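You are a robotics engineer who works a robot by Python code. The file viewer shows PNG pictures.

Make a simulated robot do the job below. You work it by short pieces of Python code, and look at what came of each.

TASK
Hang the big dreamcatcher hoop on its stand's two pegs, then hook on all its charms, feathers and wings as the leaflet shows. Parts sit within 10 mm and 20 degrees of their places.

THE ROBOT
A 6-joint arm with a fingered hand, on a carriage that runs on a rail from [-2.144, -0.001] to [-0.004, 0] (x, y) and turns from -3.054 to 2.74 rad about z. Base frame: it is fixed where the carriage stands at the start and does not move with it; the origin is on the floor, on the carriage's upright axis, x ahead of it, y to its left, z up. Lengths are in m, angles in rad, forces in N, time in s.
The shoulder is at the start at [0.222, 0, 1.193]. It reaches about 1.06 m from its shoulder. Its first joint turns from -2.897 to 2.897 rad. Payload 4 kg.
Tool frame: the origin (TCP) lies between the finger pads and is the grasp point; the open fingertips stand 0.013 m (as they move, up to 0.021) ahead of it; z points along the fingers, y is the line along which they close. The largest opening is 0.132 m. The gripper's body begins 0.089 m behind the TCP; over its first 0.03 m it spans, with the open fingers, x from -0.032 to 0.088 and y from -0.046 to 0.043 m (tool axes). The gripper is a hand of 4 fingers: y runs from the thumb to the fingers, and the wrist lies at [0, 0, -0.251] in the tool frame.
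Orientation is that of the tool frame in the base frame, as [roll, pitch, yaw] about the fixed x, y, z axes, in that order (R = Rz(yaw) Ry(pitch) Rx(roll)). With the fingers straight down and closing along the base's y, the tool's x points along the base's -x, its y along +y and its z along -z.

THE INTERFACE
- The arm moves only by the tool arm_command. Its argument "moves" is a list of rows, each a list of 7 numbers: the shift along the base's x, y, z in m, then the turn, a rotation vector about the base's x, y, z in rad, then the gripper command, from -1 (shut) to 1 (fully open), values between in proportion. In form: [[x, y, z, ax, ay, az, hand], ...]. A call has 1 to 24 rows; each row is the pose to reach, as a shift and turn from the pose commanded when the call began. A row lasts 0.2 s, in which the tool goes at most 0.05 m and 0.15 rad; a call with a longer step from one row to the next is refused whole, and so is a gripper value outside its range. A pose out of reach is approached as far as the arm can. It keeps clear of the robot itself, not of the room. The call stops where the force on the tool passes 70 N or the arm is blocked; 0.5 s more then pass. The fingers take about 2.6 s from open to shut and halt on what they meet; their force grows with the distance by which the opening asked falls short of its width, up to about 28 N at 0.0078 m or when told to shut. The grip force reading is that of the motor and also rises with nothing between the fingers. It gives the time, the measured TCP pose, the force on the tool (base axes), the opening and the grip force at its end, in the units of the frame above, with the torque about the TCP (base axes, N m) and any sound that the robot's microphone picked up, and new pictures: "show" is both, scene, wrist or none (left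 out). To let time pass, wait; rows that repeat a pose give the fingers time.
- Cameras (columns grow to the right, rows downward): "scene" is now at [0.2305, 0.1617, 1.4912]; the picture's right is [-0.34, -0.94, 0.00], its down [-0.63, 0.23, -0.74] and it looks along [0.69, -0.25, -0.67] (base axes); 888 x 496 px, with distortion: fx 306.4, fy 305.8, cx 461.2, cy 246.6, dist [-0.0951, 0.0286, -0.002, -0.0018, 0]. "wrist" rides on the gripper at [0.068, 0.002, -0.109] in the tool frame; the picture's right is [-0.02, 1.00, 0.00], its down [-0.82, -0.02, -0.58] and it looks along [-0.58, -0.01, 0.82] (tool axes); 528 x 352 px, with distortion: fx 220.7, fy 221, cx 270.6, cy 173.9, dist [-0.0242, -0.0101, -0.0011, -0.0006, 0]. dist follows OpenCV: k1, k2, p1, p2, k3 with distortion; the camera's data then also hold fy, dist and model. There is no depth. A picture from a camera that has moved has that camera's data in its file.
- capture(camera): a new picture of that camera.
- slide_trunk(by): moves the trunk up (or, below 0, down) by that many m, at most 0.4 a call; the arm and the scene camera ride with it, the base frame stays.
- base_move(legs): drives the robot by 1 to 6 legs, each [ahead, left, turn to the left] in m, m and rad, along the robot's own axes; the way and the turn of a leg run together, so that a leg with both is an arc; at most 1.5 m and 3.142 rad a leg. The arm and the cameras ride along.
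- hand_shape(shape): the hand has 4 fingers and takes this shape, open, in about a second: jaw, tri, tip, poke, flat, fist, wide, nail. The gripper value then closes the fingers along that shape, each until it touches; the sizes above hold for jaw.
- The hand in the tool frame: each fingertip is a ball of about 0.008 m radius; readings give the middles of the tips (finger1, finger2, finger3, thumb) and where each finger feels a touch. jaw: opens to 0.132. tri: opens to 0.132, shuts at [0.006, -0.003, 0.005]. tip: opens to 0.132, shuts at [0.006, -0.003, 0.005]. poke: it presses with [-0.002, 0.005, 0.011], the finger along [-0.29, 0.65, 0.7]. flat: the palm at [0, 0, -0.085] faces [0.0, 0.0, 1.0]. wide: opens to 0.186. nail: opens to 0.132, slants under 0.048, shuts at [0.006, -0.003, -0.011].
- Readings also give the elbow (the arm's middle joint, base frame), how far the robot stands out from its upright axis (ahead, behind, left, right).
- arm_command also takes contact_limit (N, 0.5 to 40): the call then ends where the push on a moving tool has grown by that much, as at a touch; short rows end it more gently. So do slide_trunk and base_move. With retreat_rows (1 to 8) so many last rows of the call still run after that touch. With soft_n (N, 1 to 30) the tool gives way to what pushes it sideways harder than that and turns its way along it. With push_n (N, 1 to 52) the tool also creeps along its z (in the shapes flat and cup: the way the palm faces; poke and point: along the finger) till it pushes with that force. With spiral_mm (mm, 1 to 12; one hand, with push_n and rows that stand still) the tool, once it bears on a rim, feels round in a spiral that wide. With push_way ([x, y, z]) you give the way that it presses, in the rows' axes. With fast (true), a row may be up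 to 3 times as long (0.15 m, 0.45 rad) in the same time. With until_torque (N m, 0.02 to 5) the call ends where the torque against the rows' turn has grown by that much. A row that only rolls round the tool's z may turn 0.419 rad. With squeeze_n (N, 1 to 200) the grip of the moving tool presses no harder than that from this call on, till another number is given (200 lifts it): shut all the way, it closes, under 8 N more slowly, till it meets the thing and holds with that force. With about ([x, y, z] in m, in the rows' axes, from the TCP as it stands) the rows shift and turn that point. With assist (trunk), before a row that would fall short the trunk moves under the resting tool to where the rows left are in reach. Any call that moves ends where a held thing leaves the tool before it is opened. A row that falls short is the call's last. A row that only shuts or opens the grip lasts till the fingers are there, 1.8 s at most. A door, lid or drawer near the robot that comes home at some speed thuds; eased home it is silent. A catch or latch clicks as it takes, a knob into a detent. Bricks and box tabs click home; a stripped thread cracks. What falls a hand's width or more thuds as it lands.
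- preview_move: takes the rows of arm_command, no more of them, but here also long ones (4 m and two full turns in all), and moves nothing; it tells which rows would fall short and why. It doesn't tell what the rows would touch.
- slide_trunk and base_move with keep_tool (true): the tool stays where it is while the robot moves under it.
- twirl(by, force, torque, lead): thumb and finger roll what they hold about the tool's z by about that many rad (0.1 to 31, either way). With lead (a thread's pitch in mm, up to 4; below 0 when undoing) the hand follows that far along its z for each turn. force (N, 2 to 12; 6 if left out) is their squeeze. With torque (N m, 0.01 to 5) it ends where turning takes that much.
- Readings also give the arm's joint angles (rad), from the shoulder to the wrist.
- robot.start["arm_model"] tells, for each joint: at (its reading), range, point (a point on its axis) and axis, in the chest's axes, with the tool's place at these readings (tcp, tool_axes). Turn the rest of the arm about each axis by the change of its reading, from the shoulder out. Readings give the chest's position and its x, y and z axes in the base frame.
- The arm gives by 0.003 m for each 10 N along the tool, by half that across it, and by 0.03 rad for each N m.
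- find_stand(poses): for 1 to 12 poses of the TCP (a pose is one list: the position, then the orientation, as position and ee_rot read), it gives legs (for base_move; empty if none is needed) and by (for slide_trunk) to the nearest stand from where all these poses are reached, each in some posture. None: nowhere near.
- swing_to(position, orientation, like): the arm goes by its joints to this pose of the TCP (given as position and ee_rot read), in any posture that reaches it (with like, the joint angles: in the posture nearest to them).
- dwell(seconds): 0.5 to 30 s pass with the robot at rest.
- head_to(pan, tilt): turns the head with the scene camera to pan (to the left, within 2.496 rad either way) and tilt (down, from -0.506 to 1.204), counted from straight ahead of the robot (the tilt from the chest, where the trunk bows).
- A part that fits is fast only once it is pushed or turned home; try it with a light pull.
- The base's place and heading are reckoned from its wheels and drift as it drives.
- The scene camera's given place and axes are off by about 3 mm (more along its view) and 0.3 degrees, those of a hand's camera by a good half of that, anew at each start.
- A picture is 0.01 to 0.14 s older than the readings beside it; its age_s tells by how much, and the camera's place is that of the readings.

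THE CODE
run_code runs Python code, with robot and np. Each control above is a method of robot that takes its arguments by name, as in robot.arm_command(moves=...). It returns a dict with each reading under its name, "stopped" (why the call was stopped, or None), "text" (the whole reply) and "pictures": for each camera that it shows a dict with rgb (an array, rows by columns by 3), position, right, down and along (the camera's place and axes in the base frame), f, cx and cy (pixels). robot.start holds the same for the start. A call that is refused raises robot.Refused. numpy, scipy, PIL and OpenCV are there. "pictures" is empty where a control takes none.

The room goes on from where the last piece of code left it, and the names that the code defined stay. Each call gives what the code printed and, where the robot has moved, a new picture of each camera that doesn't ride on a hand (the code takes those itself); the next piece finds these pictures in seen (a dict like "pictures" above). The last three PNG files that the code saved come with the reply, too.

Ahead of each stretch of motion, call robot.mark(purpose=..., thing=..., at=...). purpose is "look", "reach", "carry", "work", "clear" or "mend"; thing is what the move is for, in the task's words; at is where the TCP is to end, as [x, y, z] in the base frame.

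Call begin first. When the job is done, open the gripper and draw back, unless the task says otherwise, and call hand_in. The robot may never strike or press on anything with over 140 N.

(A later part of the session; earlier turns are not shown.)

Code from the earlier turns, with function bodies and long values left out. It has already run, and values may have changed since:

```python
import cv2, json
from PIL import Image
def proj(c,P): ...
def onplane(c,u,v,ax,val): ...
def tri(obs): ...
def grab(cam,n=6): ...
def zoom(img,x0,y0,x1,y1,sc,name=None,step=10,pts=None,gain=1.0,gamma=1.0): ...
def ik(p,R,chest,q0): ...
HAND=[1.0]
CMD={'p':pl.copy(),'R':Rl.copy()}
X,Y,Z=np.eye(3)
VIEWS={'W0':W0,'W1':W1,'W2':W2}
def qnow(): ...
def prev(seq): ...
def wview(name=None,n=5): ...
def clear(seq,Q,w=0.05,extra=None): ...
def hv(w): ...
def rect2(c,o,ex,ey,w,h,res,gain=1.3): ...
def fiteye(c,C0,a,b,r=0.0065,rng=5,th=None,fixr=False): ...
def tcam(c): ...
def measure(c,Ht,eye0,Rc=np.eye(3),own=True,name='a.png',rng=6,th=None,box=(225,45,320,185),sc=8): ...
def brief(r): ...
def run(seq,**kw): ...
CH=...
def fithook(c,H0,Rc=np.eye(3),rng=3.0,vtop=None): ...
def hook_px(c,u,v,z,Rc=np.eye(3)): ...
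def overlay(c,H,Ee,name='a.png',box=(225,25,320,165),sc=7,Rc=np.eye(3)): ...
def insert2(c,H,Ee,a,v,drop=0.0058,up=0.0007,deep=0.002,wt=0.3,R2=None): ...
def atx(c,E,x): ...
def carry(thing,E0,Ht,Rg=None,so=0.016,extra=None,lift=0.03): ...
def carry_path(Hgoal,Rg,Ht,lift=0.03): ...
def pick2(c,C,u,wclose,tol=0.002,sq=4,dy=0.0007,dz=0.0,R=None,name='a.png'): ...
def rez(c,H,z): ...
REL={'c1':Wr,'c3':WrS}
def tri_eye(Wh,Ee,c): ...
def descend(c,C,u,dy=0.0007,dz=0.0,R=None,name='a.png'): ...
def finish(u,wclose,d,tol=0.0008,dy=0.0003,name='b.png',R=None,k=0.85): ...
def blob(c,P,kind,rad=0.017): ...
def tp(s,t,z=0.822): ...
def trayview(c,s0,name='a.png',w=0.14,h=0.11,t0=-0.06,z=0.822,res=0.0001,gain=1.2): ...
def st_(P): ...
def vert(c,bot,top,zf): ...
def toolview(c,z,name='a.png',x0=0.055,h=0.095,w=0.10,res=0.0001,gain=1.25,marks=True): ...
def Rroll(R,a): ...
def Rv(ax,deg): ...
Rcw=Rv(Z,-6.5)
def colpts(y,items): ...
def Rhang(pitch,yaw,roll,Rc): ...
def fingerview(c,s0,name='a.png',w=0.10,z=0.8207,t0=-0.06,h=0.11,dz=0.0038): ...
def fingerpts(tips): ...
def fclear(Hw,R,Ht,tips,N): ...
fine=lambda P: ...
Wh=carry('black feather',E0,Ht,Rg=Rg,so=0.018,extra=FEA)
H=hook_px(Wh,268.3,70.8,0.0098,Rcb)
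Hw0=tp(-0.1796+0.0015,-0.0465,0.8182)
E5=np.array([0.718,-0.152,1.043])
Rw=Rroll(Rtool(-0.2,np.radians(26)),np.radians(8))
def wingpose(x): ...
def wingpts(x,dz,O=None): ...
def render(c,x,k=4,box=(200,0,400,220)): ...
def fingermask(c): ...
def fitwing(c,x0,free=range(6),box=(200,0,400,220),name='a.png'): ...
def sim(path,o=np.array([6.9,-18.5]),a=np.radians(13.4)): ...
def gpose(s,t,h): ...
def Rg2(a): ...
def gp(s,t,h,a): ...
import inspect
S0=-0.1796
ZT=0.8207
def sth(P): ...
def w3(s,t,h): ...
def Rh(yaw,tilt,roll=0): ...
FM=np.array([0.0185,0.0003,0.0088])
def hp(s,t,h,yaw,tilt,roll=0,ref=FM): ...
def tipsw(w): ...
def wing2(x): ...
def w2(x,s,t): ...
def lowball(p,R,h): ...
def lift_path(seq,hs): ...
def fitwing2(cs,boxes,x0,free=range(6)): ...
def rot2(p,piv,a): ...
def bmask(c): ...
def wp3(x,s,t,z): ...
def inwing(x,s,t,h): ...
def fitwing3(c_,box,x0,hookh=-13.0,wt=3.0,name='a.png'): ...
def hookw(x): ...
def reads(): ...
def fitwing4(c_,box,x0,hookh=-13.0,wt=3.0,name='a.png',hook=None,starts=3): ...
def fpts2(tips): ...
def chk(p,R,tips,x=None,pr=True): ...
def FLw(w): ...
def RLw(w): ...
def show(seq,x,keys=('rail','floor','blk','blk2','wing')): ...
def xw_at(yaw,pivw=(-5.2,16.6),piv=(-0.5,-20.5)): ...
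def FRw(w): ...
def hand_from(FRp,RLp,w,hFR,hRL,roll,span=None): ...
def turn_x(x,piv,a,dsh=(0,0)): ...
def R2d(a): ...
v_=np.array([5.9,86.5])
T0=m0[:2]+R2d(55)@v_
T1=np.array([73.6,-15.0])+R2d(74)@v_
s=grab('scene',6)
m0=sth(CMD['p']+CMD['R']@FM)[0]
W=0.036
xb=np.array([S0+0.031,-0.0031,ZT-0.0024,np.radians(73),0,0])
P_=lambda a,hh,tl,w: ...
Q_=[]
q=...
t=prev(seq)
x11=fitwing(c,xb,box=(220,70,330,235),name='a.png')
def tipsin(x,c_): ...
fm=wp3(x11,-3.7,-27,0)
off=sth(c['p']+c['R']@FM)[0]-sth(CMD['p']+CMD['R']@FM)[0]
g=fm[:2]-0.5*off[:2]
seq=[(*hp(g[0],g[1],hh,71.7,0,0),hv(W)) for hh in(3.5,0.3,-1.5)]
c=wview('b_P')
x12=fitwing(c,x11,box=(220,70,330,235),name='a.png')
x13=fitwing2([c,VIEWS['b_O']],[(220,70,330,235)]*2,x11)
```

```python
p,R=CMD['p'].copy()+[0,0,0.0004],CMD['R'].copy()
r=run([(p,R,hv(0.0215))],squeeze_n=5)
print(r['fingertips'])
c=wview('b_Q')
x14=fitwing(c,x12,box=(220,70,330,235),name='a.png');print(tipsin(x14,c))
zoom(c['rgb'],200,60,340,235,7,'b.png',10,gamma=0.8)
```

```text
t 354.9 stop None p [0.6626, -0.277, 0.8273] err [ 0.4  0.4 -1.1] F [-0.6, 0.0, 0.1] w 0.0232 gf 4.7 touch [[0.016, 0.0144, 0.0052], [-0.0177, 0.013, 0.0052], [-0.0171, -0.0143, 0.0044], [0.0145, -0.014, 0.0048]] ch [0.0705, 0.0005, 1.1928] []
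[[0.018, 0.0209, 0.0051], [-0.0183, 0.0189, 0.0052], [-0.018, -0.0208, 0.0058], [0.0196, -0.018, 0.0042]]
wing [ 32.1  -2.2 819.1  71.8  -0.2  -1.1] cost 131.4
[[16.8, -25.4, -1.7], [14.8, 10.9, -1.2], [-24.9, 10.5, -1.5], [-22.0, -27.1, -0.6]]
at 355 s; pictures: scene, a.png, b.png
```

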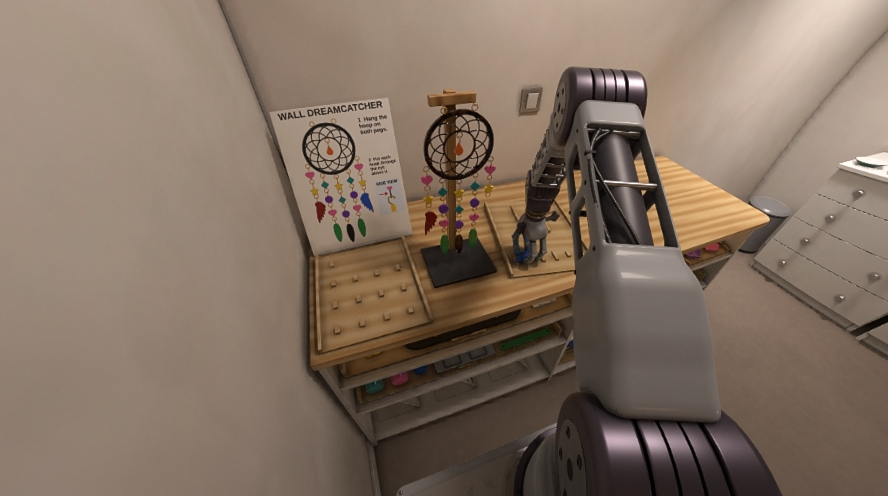

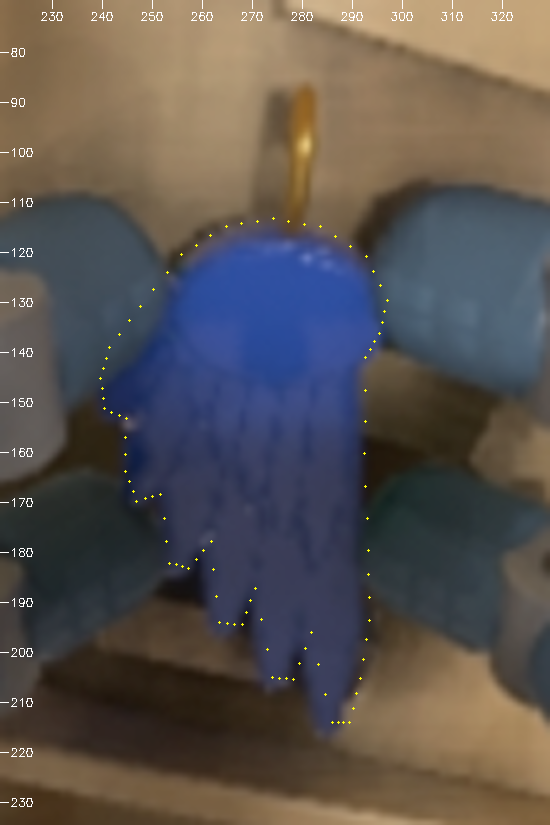

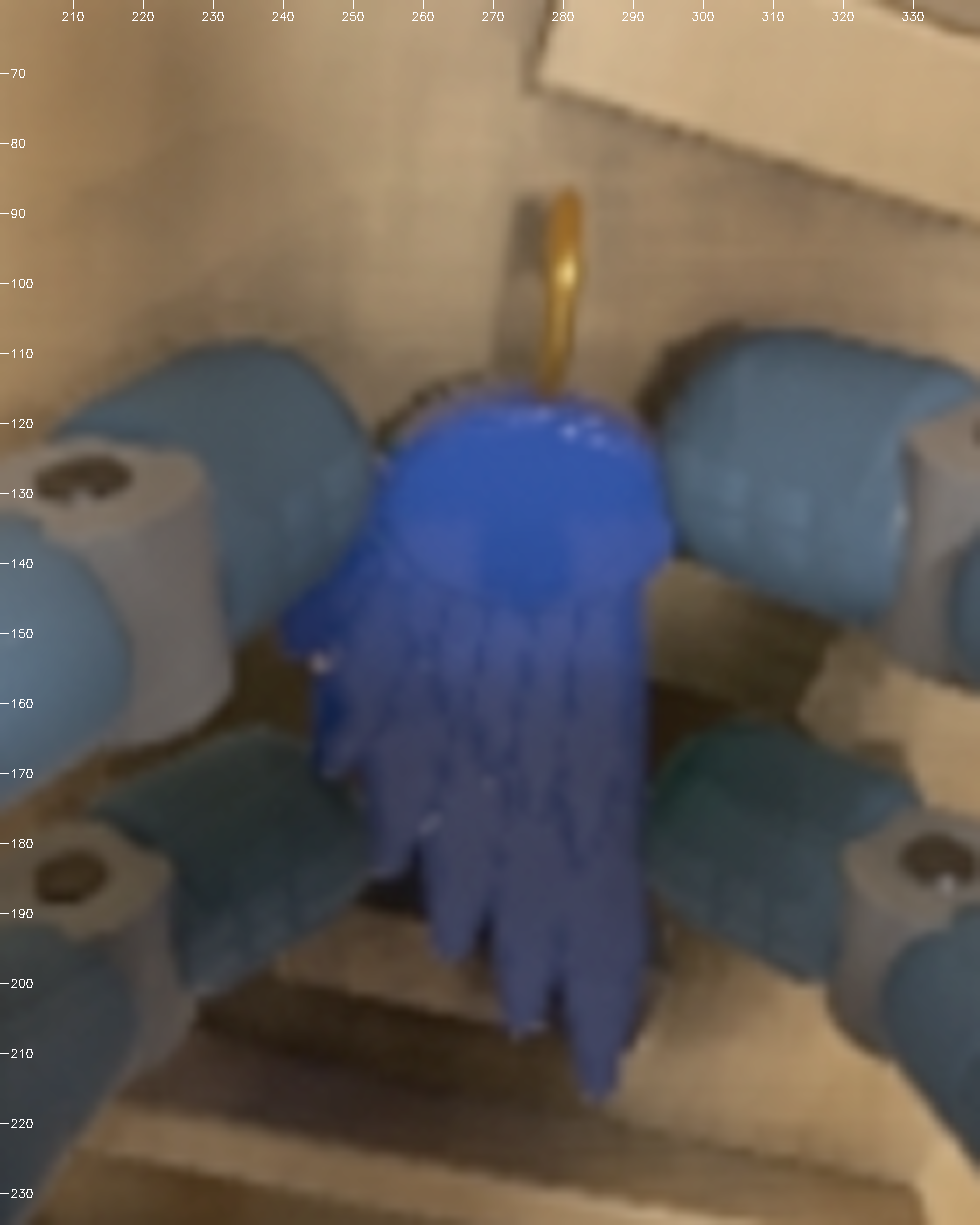

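```python
print('old H,Rc',H,Rc.round(3));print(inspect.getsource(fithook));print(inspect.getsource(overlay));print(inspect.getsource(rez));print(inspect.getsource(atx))
print('E5',E5,list(REL.keys()))
x14=fitwing4(c,(220,70,330,235),x12,wt=0.0,starts=3,name='a.png')
R_,p_=wingpose(x14)
Rw=c['R'].T@R_;pw=c['R'].T@(p_-c['p']);print('wing axes in tool (s,t,up)',Rw.round(3),pw.round(4))
Hb=pw+Rw@np.array([0.0006,-0.046,0]);print('H model',Hb)
```

```text
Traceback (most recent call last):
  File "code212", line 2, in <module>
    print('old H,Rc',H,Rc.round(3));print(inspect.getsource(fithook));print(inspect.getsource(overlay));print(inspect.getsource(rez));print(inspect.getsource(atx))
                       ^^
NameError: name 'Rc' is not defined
at 355 s; pictures: none, as the robot has not moved
```

```python
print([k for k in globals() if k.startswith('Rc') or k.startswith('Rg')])
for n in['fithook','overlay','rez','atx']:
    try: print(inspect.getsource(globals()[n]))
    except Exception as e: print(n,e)
print('H',globals().get('H'),'E5',E5,list(REL.keys()))
x14=fitwing4(c,(220,70,330,235),x12,wt=0.0,starts=3,name='a.png')
R_,p_=wingpose(x14)
Rw=c['R'].T@R_;pw=c['R'].T@(p_-c['p']);print('wing axes in tool (s,t,up)',Rw.round(3),pw.round(4))
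Hb=pw+Rw@np.array([0.0006,-0.046,0]);print('H model',Hb)
print('last held view',Wh['p'],Wh['read']['ee_rot'],Wh['read']['joint angles'])
```

```text
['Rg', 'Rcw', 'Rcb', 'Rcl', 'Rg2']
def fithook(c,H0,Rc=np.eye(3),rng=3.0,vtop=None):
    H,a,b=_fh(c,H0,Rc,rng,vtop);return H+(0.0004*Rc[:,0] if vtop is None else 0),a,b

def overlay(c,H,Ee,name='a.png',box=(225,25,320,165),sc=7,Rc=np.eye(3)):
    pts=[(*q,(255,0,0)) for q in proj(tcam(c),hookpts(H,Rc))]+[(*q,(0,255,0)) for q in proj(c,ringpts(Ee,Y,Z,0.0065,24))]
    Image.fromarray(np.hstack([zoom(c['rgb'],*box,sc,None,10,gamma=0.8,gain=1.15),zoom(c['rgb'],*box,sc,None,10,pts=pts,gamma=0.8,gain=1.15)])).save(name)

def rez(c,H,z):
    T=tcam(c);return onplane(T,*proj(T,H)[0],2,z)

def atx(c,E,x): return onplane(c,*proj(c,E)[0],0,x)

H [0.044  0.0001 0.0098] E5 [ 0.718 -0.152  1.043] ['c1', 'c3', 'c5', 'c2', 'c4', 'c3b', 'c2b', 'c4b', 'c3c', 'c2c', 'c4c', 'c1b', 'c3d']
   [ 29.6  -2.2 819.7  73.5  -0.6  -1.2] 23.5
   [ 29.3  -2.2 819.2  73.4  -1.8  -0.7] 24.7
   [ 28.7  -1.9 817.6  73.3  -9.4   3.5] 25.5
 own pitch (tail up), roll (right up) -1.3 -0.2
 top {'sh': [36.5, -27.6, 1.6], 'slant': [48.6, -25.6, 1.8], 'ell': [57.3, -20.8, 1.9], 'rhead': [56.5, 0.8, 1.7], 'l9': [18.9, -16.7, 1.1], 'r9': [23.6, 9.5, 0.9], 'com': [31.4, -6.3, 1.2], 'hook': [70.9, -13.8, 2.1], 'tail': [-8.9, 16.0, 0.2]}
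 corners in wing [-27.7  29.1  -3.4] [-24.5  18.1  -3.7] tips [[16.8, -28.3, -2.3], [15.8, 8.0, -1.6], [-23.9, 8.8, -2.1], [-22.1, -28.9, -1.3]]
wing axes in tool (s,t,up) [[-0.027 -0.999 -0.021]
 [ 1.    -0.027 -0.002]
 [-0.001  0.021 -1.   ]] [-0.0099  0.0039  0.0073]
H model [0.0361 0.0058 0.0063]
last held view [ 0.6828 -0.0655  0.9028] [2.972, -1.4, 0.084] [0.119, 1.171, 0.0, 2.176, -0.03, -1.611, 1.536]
at 355 s; pictures: a.png
```

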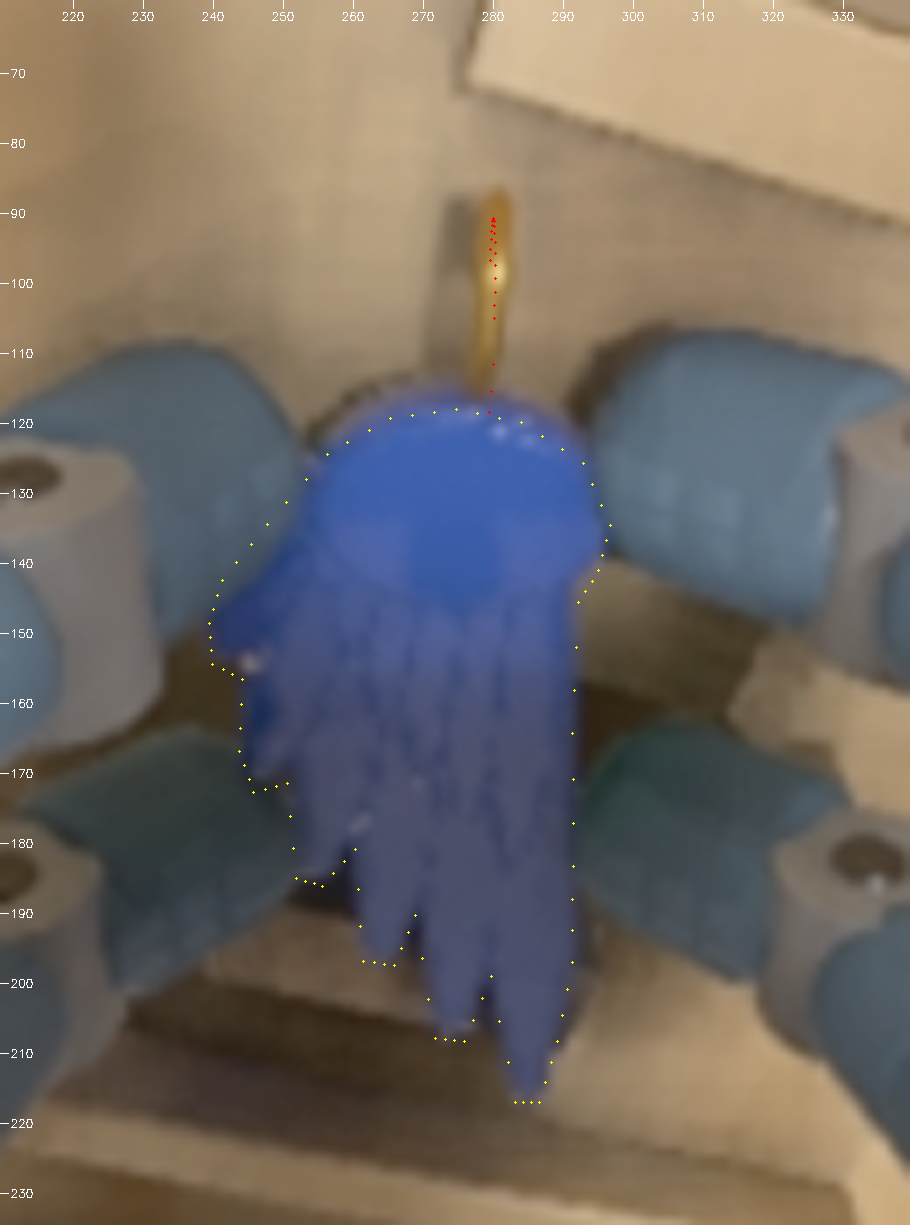

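```python
print('Rcw',Rcw.round(3));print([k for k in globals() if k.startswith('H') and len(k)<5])
for k in['Hw','Hw_','Hwg','Hr']:
    if k in globals(): print(k,globals()[k])
T=tcam(c)
pa=onplane(T,281,88.5,2,0.0083);pb=onplane(T,277.7,114,2,0.0083-0.002);print('hook dir deg',np.degrees(np.arctan2(pa[1]-pb[1],pa[0]-pb[0])),pa,pb)
Rc=Rv(Z,5.0)
Ht=hook_px(c,281,86.4,0.0083,Rc);print('Ht',Ht)
Hb,_=measure(c,Ht,None,Rc=Rc,own=False,box=(240,70,320,150),sc=8)
# eye of the right star
obs=[]
for k in REL:
    v=REL[k];q=proj(v,np.array([0.719,-0.1518,1.0415]))[0];d=(np.array([0.719,-0.1518,1.0415])-v['position'])@v['along']
    print(k,v['read']['t'],q.round(0),round(d,3))
```

```text
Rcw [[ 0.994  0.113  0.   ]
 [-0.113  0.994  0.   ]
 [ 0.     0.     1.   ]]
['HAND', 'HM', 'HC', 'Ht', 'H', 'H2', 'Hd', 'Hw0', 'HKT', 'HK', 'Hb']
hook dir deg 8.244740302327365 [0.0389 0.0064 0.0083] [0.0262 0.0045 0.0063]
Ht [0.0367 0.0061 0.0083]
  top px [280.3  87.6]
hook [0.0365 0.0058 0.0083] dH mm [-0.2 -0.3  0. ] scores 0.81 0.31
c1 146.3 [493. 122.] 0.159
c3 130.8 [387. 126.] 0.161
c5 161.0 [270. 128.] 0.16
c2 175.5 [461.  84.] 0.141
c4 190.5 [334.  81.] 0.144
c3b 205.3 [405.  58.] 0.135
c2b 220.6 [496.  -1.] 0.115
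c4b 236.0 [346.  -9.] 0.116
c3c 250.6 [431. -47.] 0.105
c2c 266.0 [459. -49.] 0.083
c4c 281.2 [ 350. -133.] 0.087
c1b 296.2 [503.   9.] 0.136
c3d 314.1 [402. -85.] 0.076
at 355 s; pictures: a.png
```

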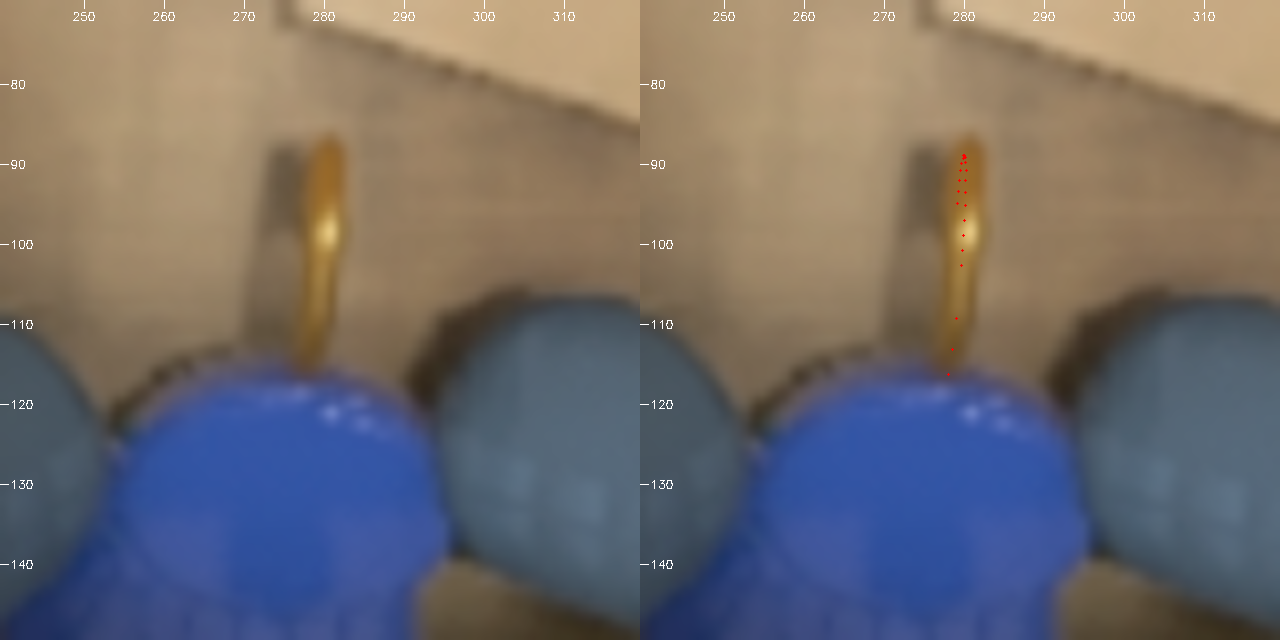

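```python
Rc=Rv(Z,6.5);Hb=np.array([0.0365,0.0059,0.0083]);print('red H',Hw0)
obs=[]
for k in['c5','c4','c3b','c2','c1b']:
    v=REL[k];E_,re,se=fiteye(v,np.array([0.719,-0.1518,1.0415]),Y,Z,rng=4);print(k,E_,round(re,4),round(se,2));obs.append((v,*proj(v,E_)[0]))
print(tri(obs[:3]),tri(obs[1:3]),tri(obs))
ims=[]
for k in['c4','c4b','c4c']:
    im=rect2(REL[k],np.array([0.7175,-0.08,1.10]),-Y,-Z,0.10,0.20,0.00025,1.3)
    for j in range(1,20): cv2.putText(im,'%.2f'%(1.10-j*0.01),(2,j*40+4),0,0.4,(255,255,255),1)
    for j in range(1,10): cv2.putText(im,'%d'%(-80-j*10),(j*40-14,14),0,0.35,(255,255,255),1)
    ims.append(im)
Image.fromarray(np.hstack(ims)).save('a.png')
```

```text
red H [ 0.707  -0.2487  0.8182]
c5 [ 0.719  -0.1519  1.0419] 0.0064 0.31
c4 [ 0.719  -0.1513  1.0418] 0.0067 0.64
c3b [ 0.719  -0.1508  1.0416] 0.0066 0.77
c2 [ 0.719  -0.1525  1.0424] 0.0067 0.57
c1b [ 0.719  -0.1531  1.041 ] 0.0068 0.61
(array([ 0.7208, -0.1518,  1.0413]), [array([-0.11, -0.19]), array([0.07, 0.2 ]), array([0.04, 0.03])]) (array([ 0.7208, -0.1518,  1.0414]), [array([0.02, 0.08]), array([-0.01, -0.09])]) (array([ 0.7182, -0.1514,  1.042 ]), [array([-0.73,  0.4 ]), array([0.48, 0.05]), array([ 1.75, -0.54]), array([-0.91,  0.92]), array([-0.62, -0.95])])
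at 355 s; pictures: a.png
```

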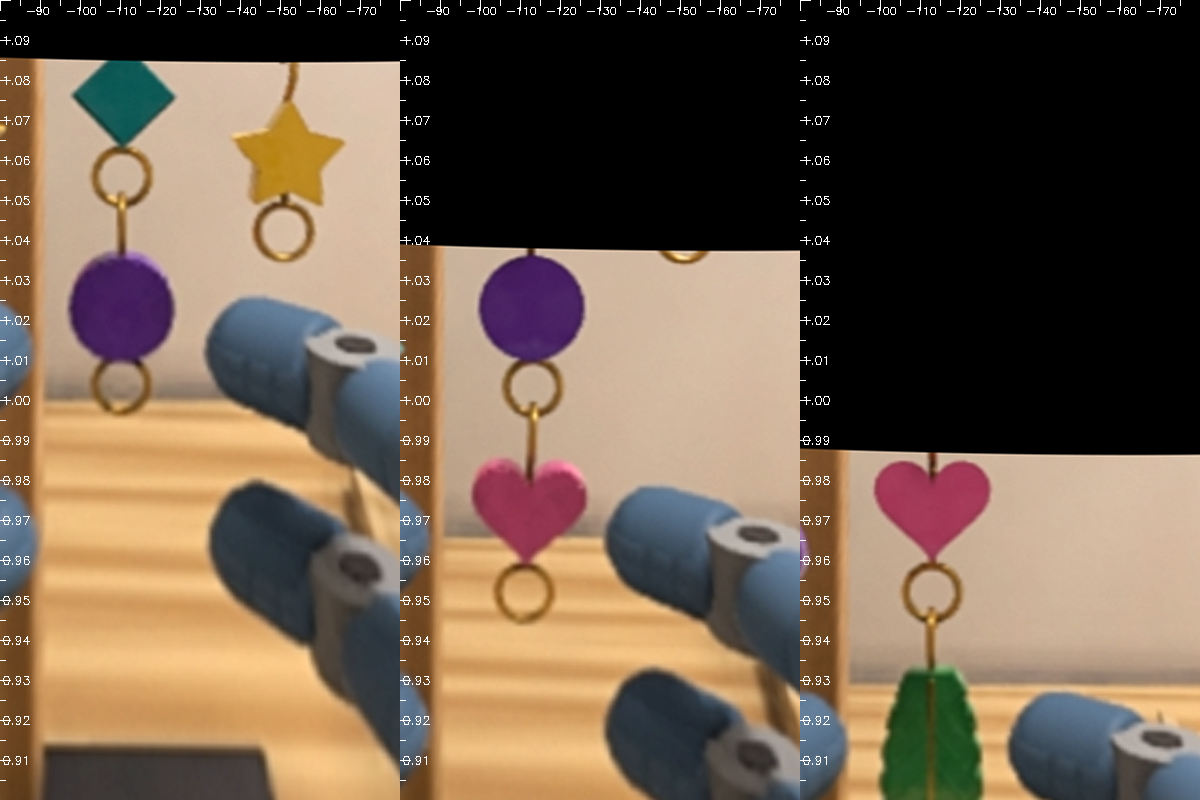

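```python
N4=colpts(-0.1124,[('disc',1.023),('eye',1.003),('heart',0.977),('eye',0.952),('feather',0.933)])
# fill faces of disc and heart
N4=np.vstack([N4]+[[[0.7175-0.0027,-0.1124+u,zc+v] for u in np.arange(-0.012,0.0121,0.002) for v in np.arange(-0.012,0.0121,0.002) if u*u+v*v<rr*rr] for zc,rr in((1.023,0.0128),(0.976,0.010))])
tips=np.array(c['read']['fingertips']);Ee=np.array([0.7195,-0.1518,1.0415])
def fclear2(Hw,R,Ht,tips,N):
    P=(fpts2(tips)-Ht)@R.T+Hw;return ((np.linalg.norm(P[:,None]-N[None],axis=2).min(1).reshape(4,-1).min(1)-0.0097)*1e3).round(1)
for a in[(17,6,-4),(17,6,4),(17,-6,-4),(17,10,-4),(17,10,-8),(20,10,-8),(11,5,-3),(14,8,-6)]:
    Rg=Rhang(*a,Rc);q,e=ik(Ee-Rg@Hb,Rg,CH,[0.35,0.7,0,2.3,0,-1.4,1.57])
    print(a,'at eye',fclear(Ee,Rg,Hb,tips,N4)[2:],fclear2(Ee,Rg,Hb,tips,N4)[2:],'dropped',fclear(Ee-[0,0,0.0056],Rg,Hb,tips,N4)[2:],fclear2(Ee-[0,0,0.0056],Rg,Hb,tips,N4)[2:],q.round(2),round(e,4))
```

```text
(17, 6, -4) at eye [10.   0.2] [ 7.6 -2.7] dropped [8.5 1.1] [ 6.1 -1.6] [ 0.43  0.83  0.    2.17 -0.56 -1.16  1.46] 0.0
(17, 6, 4) at eye [ 6.4 -2.5] [ 4.5 -5.3] dropped [ 5.4 -2.2] [ 3.7 -4.9] [ 0.42  0.83  0.    2.18 -0.55 -1.16  1.6 ] 0.0
(17, -6, -4) at eye [ 5.7 -4.2] [ 2.8 -6.5] dropped [ 3.9 -3.5] [ 1.2 -5.3] [ 0.31  0.82  0.    2.23 -0.21 -1.19  1.41] 0.0
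(17, 10, -4) at eye [11.4  1.3] [ 9.  -1.3] dropped [10.   2.4] [ 7.7 -0.3] [ 0.47  0.84  0.    2.14 -0.68 -1.15  1.49] 0.0
(17, 10, -8) at eye [13.6  2.9] [11.   0.2] dropped [12.6  4.1] [10.1  1.4] [ 0.47  0.84  0.    2.14 -0.68 -1.15  1.43] 0.0
(20, 10, -8) at eye [16.1  3.5] [13.6  1. ] dropped [15.   4.6] [12.6  2.1] [ 0.47  0.81  0.    2.14 -0.7  -1.07  1.45] 0.0
(11, 5, -3) at eye [ 4.5 -2. ] [ 1.8 -4.5] dropped [ 2.9 -0.9] [ 0.1 -3.1] [ 0.42  0.9   0.    2.17 -0.52 -1.31  1.45] 0.0
(14, 8, -6) at eye [9.3 0.9] [ 6.6 -1.9] dropped [8.3 1.9] [ 5.6 -0.6] [ 0.45  0.87  0.    2.15 -0.61 -1.23  1.43] 0.0
at 355 s; pictures: none, as the robot has not moved
```

```python
Rg=Rhang(18,10,-8,Rc)
seq,Q=carry_path(Ee-0.018*Rg[:,2],Rg,Hb,0.03)
ext=np.array([[Hb[0],Hb[1],Hb[2],0.006],[-0.052,0.009,0.008,0.005]])
cl=clear(seq,Q,0.025,ext);print(len(seq));print({k:(v*1e3).round().astype(int).tolist() for k,v in cl.items() if k in('dream','stand','table')})
print(np.round(Q,2));print(np.round([s[0] for s in seq],3))
```

```text
20
{'dream': [54, 53, 53, 56, 54, 54, 57, 57, 56, 59, 63, 64, 60, 52, 44, 38, 32, 27, 14, 0], 'stand': [119, 111, 111, 115, 119, 125, 134, 144, 156, 169, 184, 199, 211, 208, 201, 192, 186, 184, 176, 166], 'table': [4, 37, 46, 47, 46, 45, 43, 43, 43, 45, 50, 58, 67, 75, 85, 98, 113, 126, 130, 135]}
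[[ 0.44  1.06  0.    1.41  0.    0.67  2.58]
 [ 0.44  0.98  0.    1.48  0.    0.65  2.55]
 [ 0.43  0.93  0.    1.57  0.    0.55  2.44]
 [ 0.43  0.89  0.    1.64 -0.    0.45  2.34]
 [ 0.42  0.86  0.    1.72 -0.    0.35  2.23]
 [ 0.42  0.84  0.    1.78 -0.    0.24  2.13]
 [ 0.41  0.82  0.    1.85 -0.    0.13  2.02]
 [ 0.41  0.8   0.    1.92 -0.    0.01  1.92]
 [ 0.4   0.79  0.    1.99 -0.   -0.11  1.82]
 [ 0.4   0.77  0.    2.05 -0.   -0.24  1.73]
 [ 0.39  0.76  0.    2.12 -0.   -0.38  1.64]
 [ 0.39  0.75  0.    2.18 -0.   -0.54  1.57]
 [ 0.4   0.76  0.    2.22 -0.07 -0.68  1.55]
 [ 0.42  0.76  0.    2.25 -0.19 -0.78  1.54]
 [ 0.44  0.76  0.    2.27 -0.31 -0.86  1.53]
 [ 0.46  0.76  0.    2.27 -0.41 -0.95  1.51]
 [ 0.48  0.77  0.    2.27 -0.5  -1.03  1.47]
 [ 0.51  0.78  0.    2.26 -0.6  -1.11  1.43]
 [ 0.51  0.8   0.    2.22 -0.69 -1.14  1.42]
 [ 0.49  0.81  0.    2.19 -0.71 -1.14  1.42]]
[[ 0.662 -0.278  0.845]
 [ 0.659 -0.275  0.878]
 [ 0.656 -0.269  0.889]
 [ 0.654 -0.265  0.893]
 [ 0.651 -0.26   0.895]
 [ 0.648 -0.255  0.897]
 [ 0.645 -0.25   0.899]
 [ 0.642 -0.246  0.901]
 [ 0.639 -0.241  0.905]
 [ 0.636 -0.237  0.911]
 [ 0.633 -0.233  0.919]
 [ 0.632 -0.231  0.93 ]
 [ 0.634 -0.227  0.942]
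 [ 0.637 -0.216  0.952]
 [ 0.642 -0.204  0.963]
 [ 0.649 -0.195  0.977]
 [ 0.654 -0.189  0.993]
 [ 0.656 -0.18   1.005]
 [ 0.669 -0.165  1.01 ]
 [ 0.684 -0.161  1.015]]
at 355 s; pictures: none, as the robot has not moved
```

```python
Wh=carry('blue wing',Ee,Hb,Rg=Rg,so=0.018,extra=np.array([[-0.052,0.009,0.008,0.005]]))
H,E_=measure(Wh,Hb,Ee,Rc=Rc,own=False,box=(230,25,330,165),sc=6)
Image.fromarray(cv2.resize(Wh['rgb'],None,fx=2,fy=2,interpolation=cv2.INTER_CUBIC)).save('b.png')
for k in['c5','c4','c3b','c2']:
    print(k,end=' ');tri_eye(Wh,E_,REL[k])
```

```text
22 every row is in reach fi dream [54, 53, 53, 56, 54, 54, 57, 57, 56, 59, 63, 64, 60, 52, 44, 38, 32, 27, 14, 0]
t 359.7 stop None p [0.6829, -0.1607, 1.013] err [-1.4  0.8 -1.6] F [-0.1, 1.4, 0.2] w 0.0232 gf 5.0 touch [[0.0159, 0.0142, 0.004], [-0.0186, 0.0126, 0.0049], [-0.0158, -0.0148, 0.0053], [0.0146, -0.0139, 0.0049]] ch [0.0705, 0.0005, 1.1929] []
[[0.0177, 0.0186, 0.0033], [-0.0183, 0.0189, 0.0052], [-0.018, -0.0208, 0.0058], [0.0192, -0.017, 0.0049]]
pose-cmd [-0.3  0.1 -3.6] [-1.4  0.8 -1.6]
  top px [278.6  87.4]
hook [0.0366 0.0048 0.0083] dH mm [ 0.1 -1.1  0. ] scores 0.46 0.26
target eye [ 0.7195 -0.1495  1.0398] 0.0067 0.29 shift mm [ 0.   2.3 -1.7]
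eye-hook mm [18.   3.8 -4.6]
c5 tri [ 0.7018 -0.1516  1.0496] [array([0.71, 0.9 ]), array([-0.74, -0.45])] 0.31
c4 tri [ 0.714  -0.15    1.0429] [array([-0.01, -0.02]), array([0.01, 0.01])] 0.64
c3b tri [ 0.7165 -0.1496  1.0417] [array([-0.09, -0.4 ]), array([0.17, 0.32])] 0.77
c2 tri [ 0.7153 -0.1497  1.0427] [array([ 0.01, -0.98]), array([0.19, 0.78])] 0.57
at 360 s; pictures: scene, a.png, b.png
```

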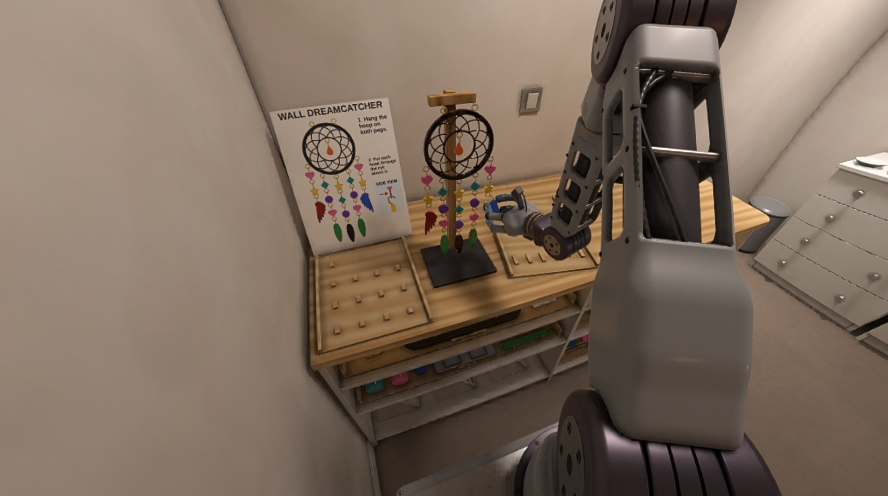

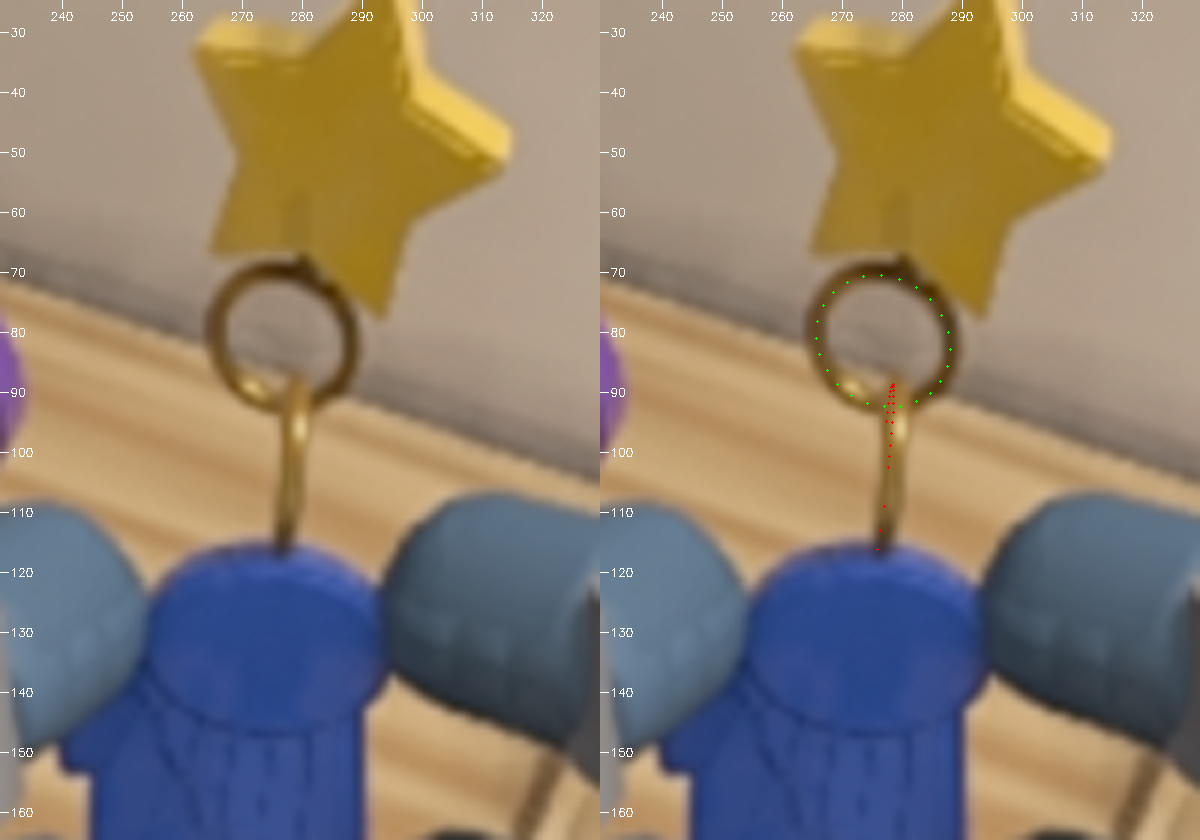

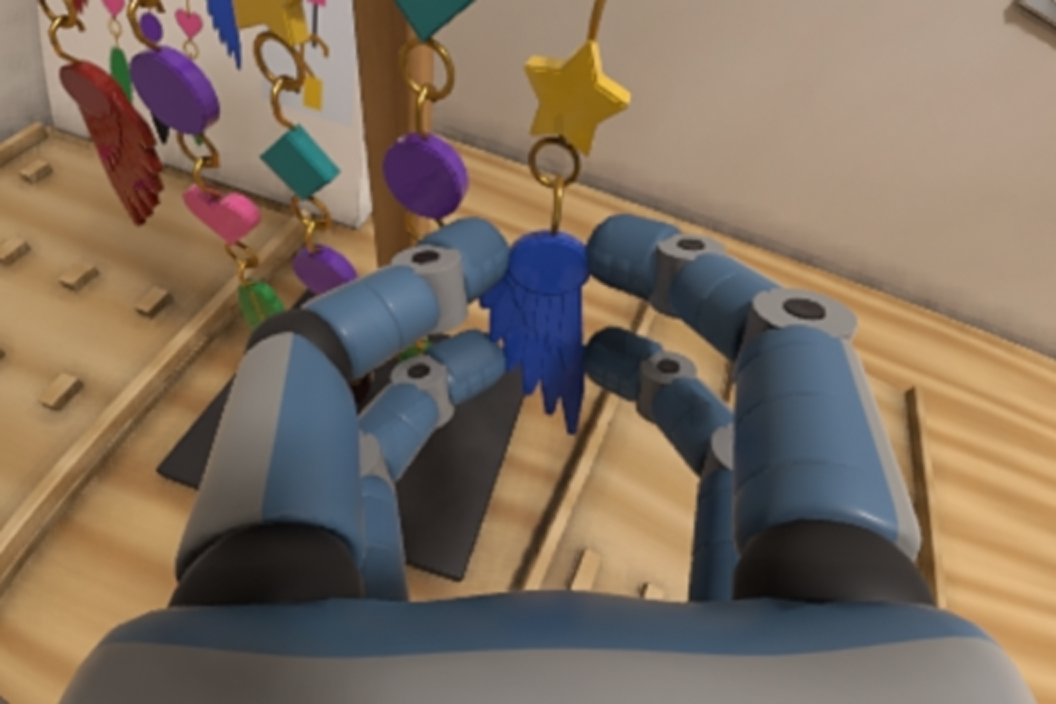

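```python
H=np.array([0.0366,0.0052,0.0083]);Ee=atx(Wh,E_,0.7168);print('Ee',Ee)
F_=Rg@Rc;a_,v_=F_[:,2],F_[:,0]
pt=Ee-Rg@H-0.4*(Wh['p']-Wh['p_cmd'])+[0,0,0.0002]
print('gap',(pt-CMD['p'])@a_,'move',((pt-0.0105*a_+0.0005*v_)-CMD['p'])*1e3)
p1=pt-0.0105*a_+0.0005*v_
r=run([((CMD['p']+p1)/2,Rg,HAND[0]),(p1,Rg,HAND[0])])
W1=wview(None,8);print('pose-cmd',(1e3*(W1['p_cam']-W1['p_cmd'])).round(1),(1e3*(W1['p_read']-W1['p_cmd'])).round(1))
H1,E1=measure(W1,H,Ee,Rc=Rc,own=False,box=(230,25,330,165),sc=6,rng=4)
d=E1-(W1['p']+W1['R']@H);print('eye-hook in hook axes (up,side,ahead) mm',(F_.T@d*1e3).round(1))
for k in['c4','c3b','c2']:
    print(k,end=' ');tri_eye(W1,E1,REL[k])
```

```text
Ee [ 0.7168 -0.1497  1.0413]
gap 0.01576992258944356 move [ 4.94    2.5526 -0.7168]
t 360.4 stop None p [0.6887, -0.1579, 1.0129] err [-0.5  1.  -1. ] F [0.1, -0.2, -1.1] w 0.0232 gf 5.0 touch [[0.0166, 0.0142, 0.0039], [-0.0177, 0.013, 0.0049], [-0.0172, -0.0156, 0.0048], [0.0148, -0.0138, 0.0057]] ch [0.0706, 0.0005, 1.1928] []
pose-cmd [-0.5  0.  -0.8] [-0.5  1.  -1. ]
  top px [278.5  87.6]
hook [0.0365 0.0048 0.0083] dH mm [-0.1 -0.4  0. ] scores 0.46 0.24
target eye [ 0.7168 -0.1495  1.0418] 0.0066 0.17 shift mm [0.  0.2 0.5]
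eye-hook mm [10.   1.1 -3.4]
eye-hook in hook axes (up,side,ahead) mm [-0.3  0.2 10.6]
c4 tri [ 0.7145 -0.1499  1.043 ] [array([0.21, 0.45]), array([-0.29, -0.3 ])] 0.64
c3b tri [ 0.7167 -0.1496  1.0419] [array([0.02, 0.06]), array([-0.03, -0.04])] 0.77
c2 tri [ 0.7154 -0.1496  1.043 ] [array([-0.01, -0.47]), array([0.11, 0.37])] 0.57
at 360 s; pictures: scene, a.png
```

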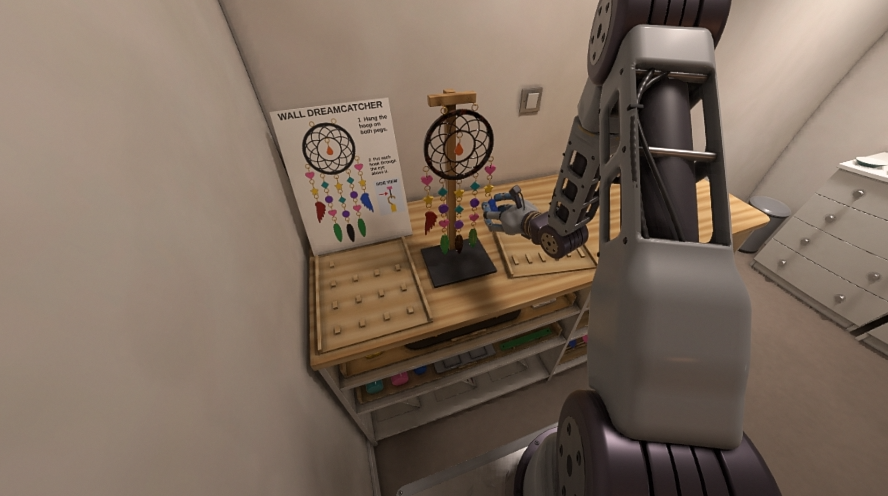

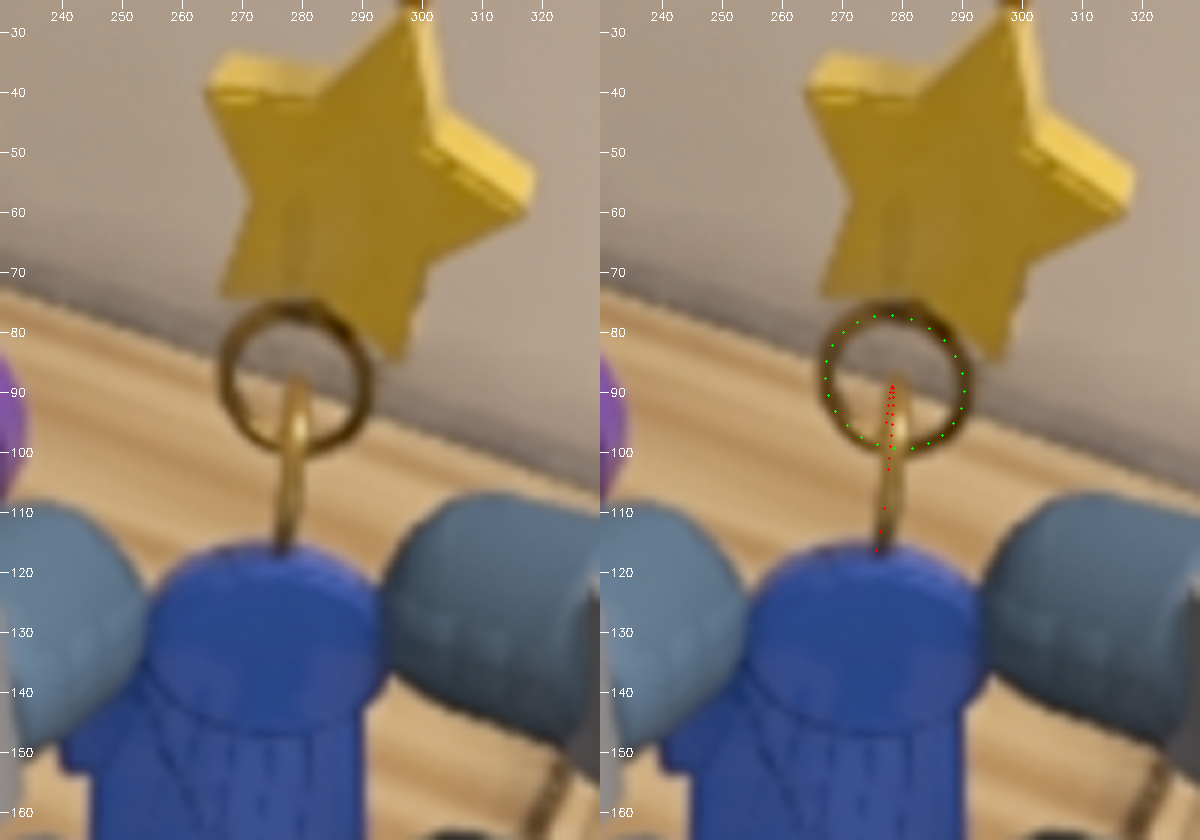

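```python
R2=Rhang(13,8,-6,Rc);Ee=E1.copy()
Wi=insert2(W1,H,Ee,a_,v_,drop=0.0056,up=0.0005,deep=0.0012,wt=0.5,R2=R2)
print('pose-cmd',(1e3*(Wi['p_cam']-Wi['p_cmd'])).round(1),(1e3*(Wi['p_read']-Wi['p_cmd'])).round(1))
H2,E2=measure(Wi,H,Ee,Rc=Rc,own=False,box=(230,25,330,165),sc=6,rng=5)
Image.fromarray(cv2.resize(Wi['rgb'],None,fx=2,fy=2,interpolation=cv2.INTER_CUBIC)).save('b.png')
s=grab('scene',6);zoom(s['rgb'],460,150,530,235,11,'c.png',10,gamma=0.8)
```

```text
t 362.3 stop None p [0.7014, -0.1546, 1.0003] err [-0.6  0.9 -2.1] F [-0.9, 0.6, -0.3] w 0.0232 gf 4.4 touch [[0.0158, 0.0138, 0.0044], [-0.0185, 0.013, 0.0046], [-0.0173, -0.0142, 0.0057], [0.0152, -0.0142, 0.0039]] ch [0.0705, 0.0005, 1.1929] []
pose-cmd [ 0.5 -0.3  0.1] [-0.6  0.9 -2.1]
  top px [278.9  87.7]
hook [0.0365 0.005  0.0083] dH mm [-0.1 -0.2  0. ] scores 0.51 0.21
target eye [ 0.7168 -0.15    1.0422] 0.0065 0.54 shift mm [ 0.  -0.4  0.4]
eye-hook mm [-0.9  0.   6.9]
at 362 s; pictures: scene, a.png, b.png, c.png
```

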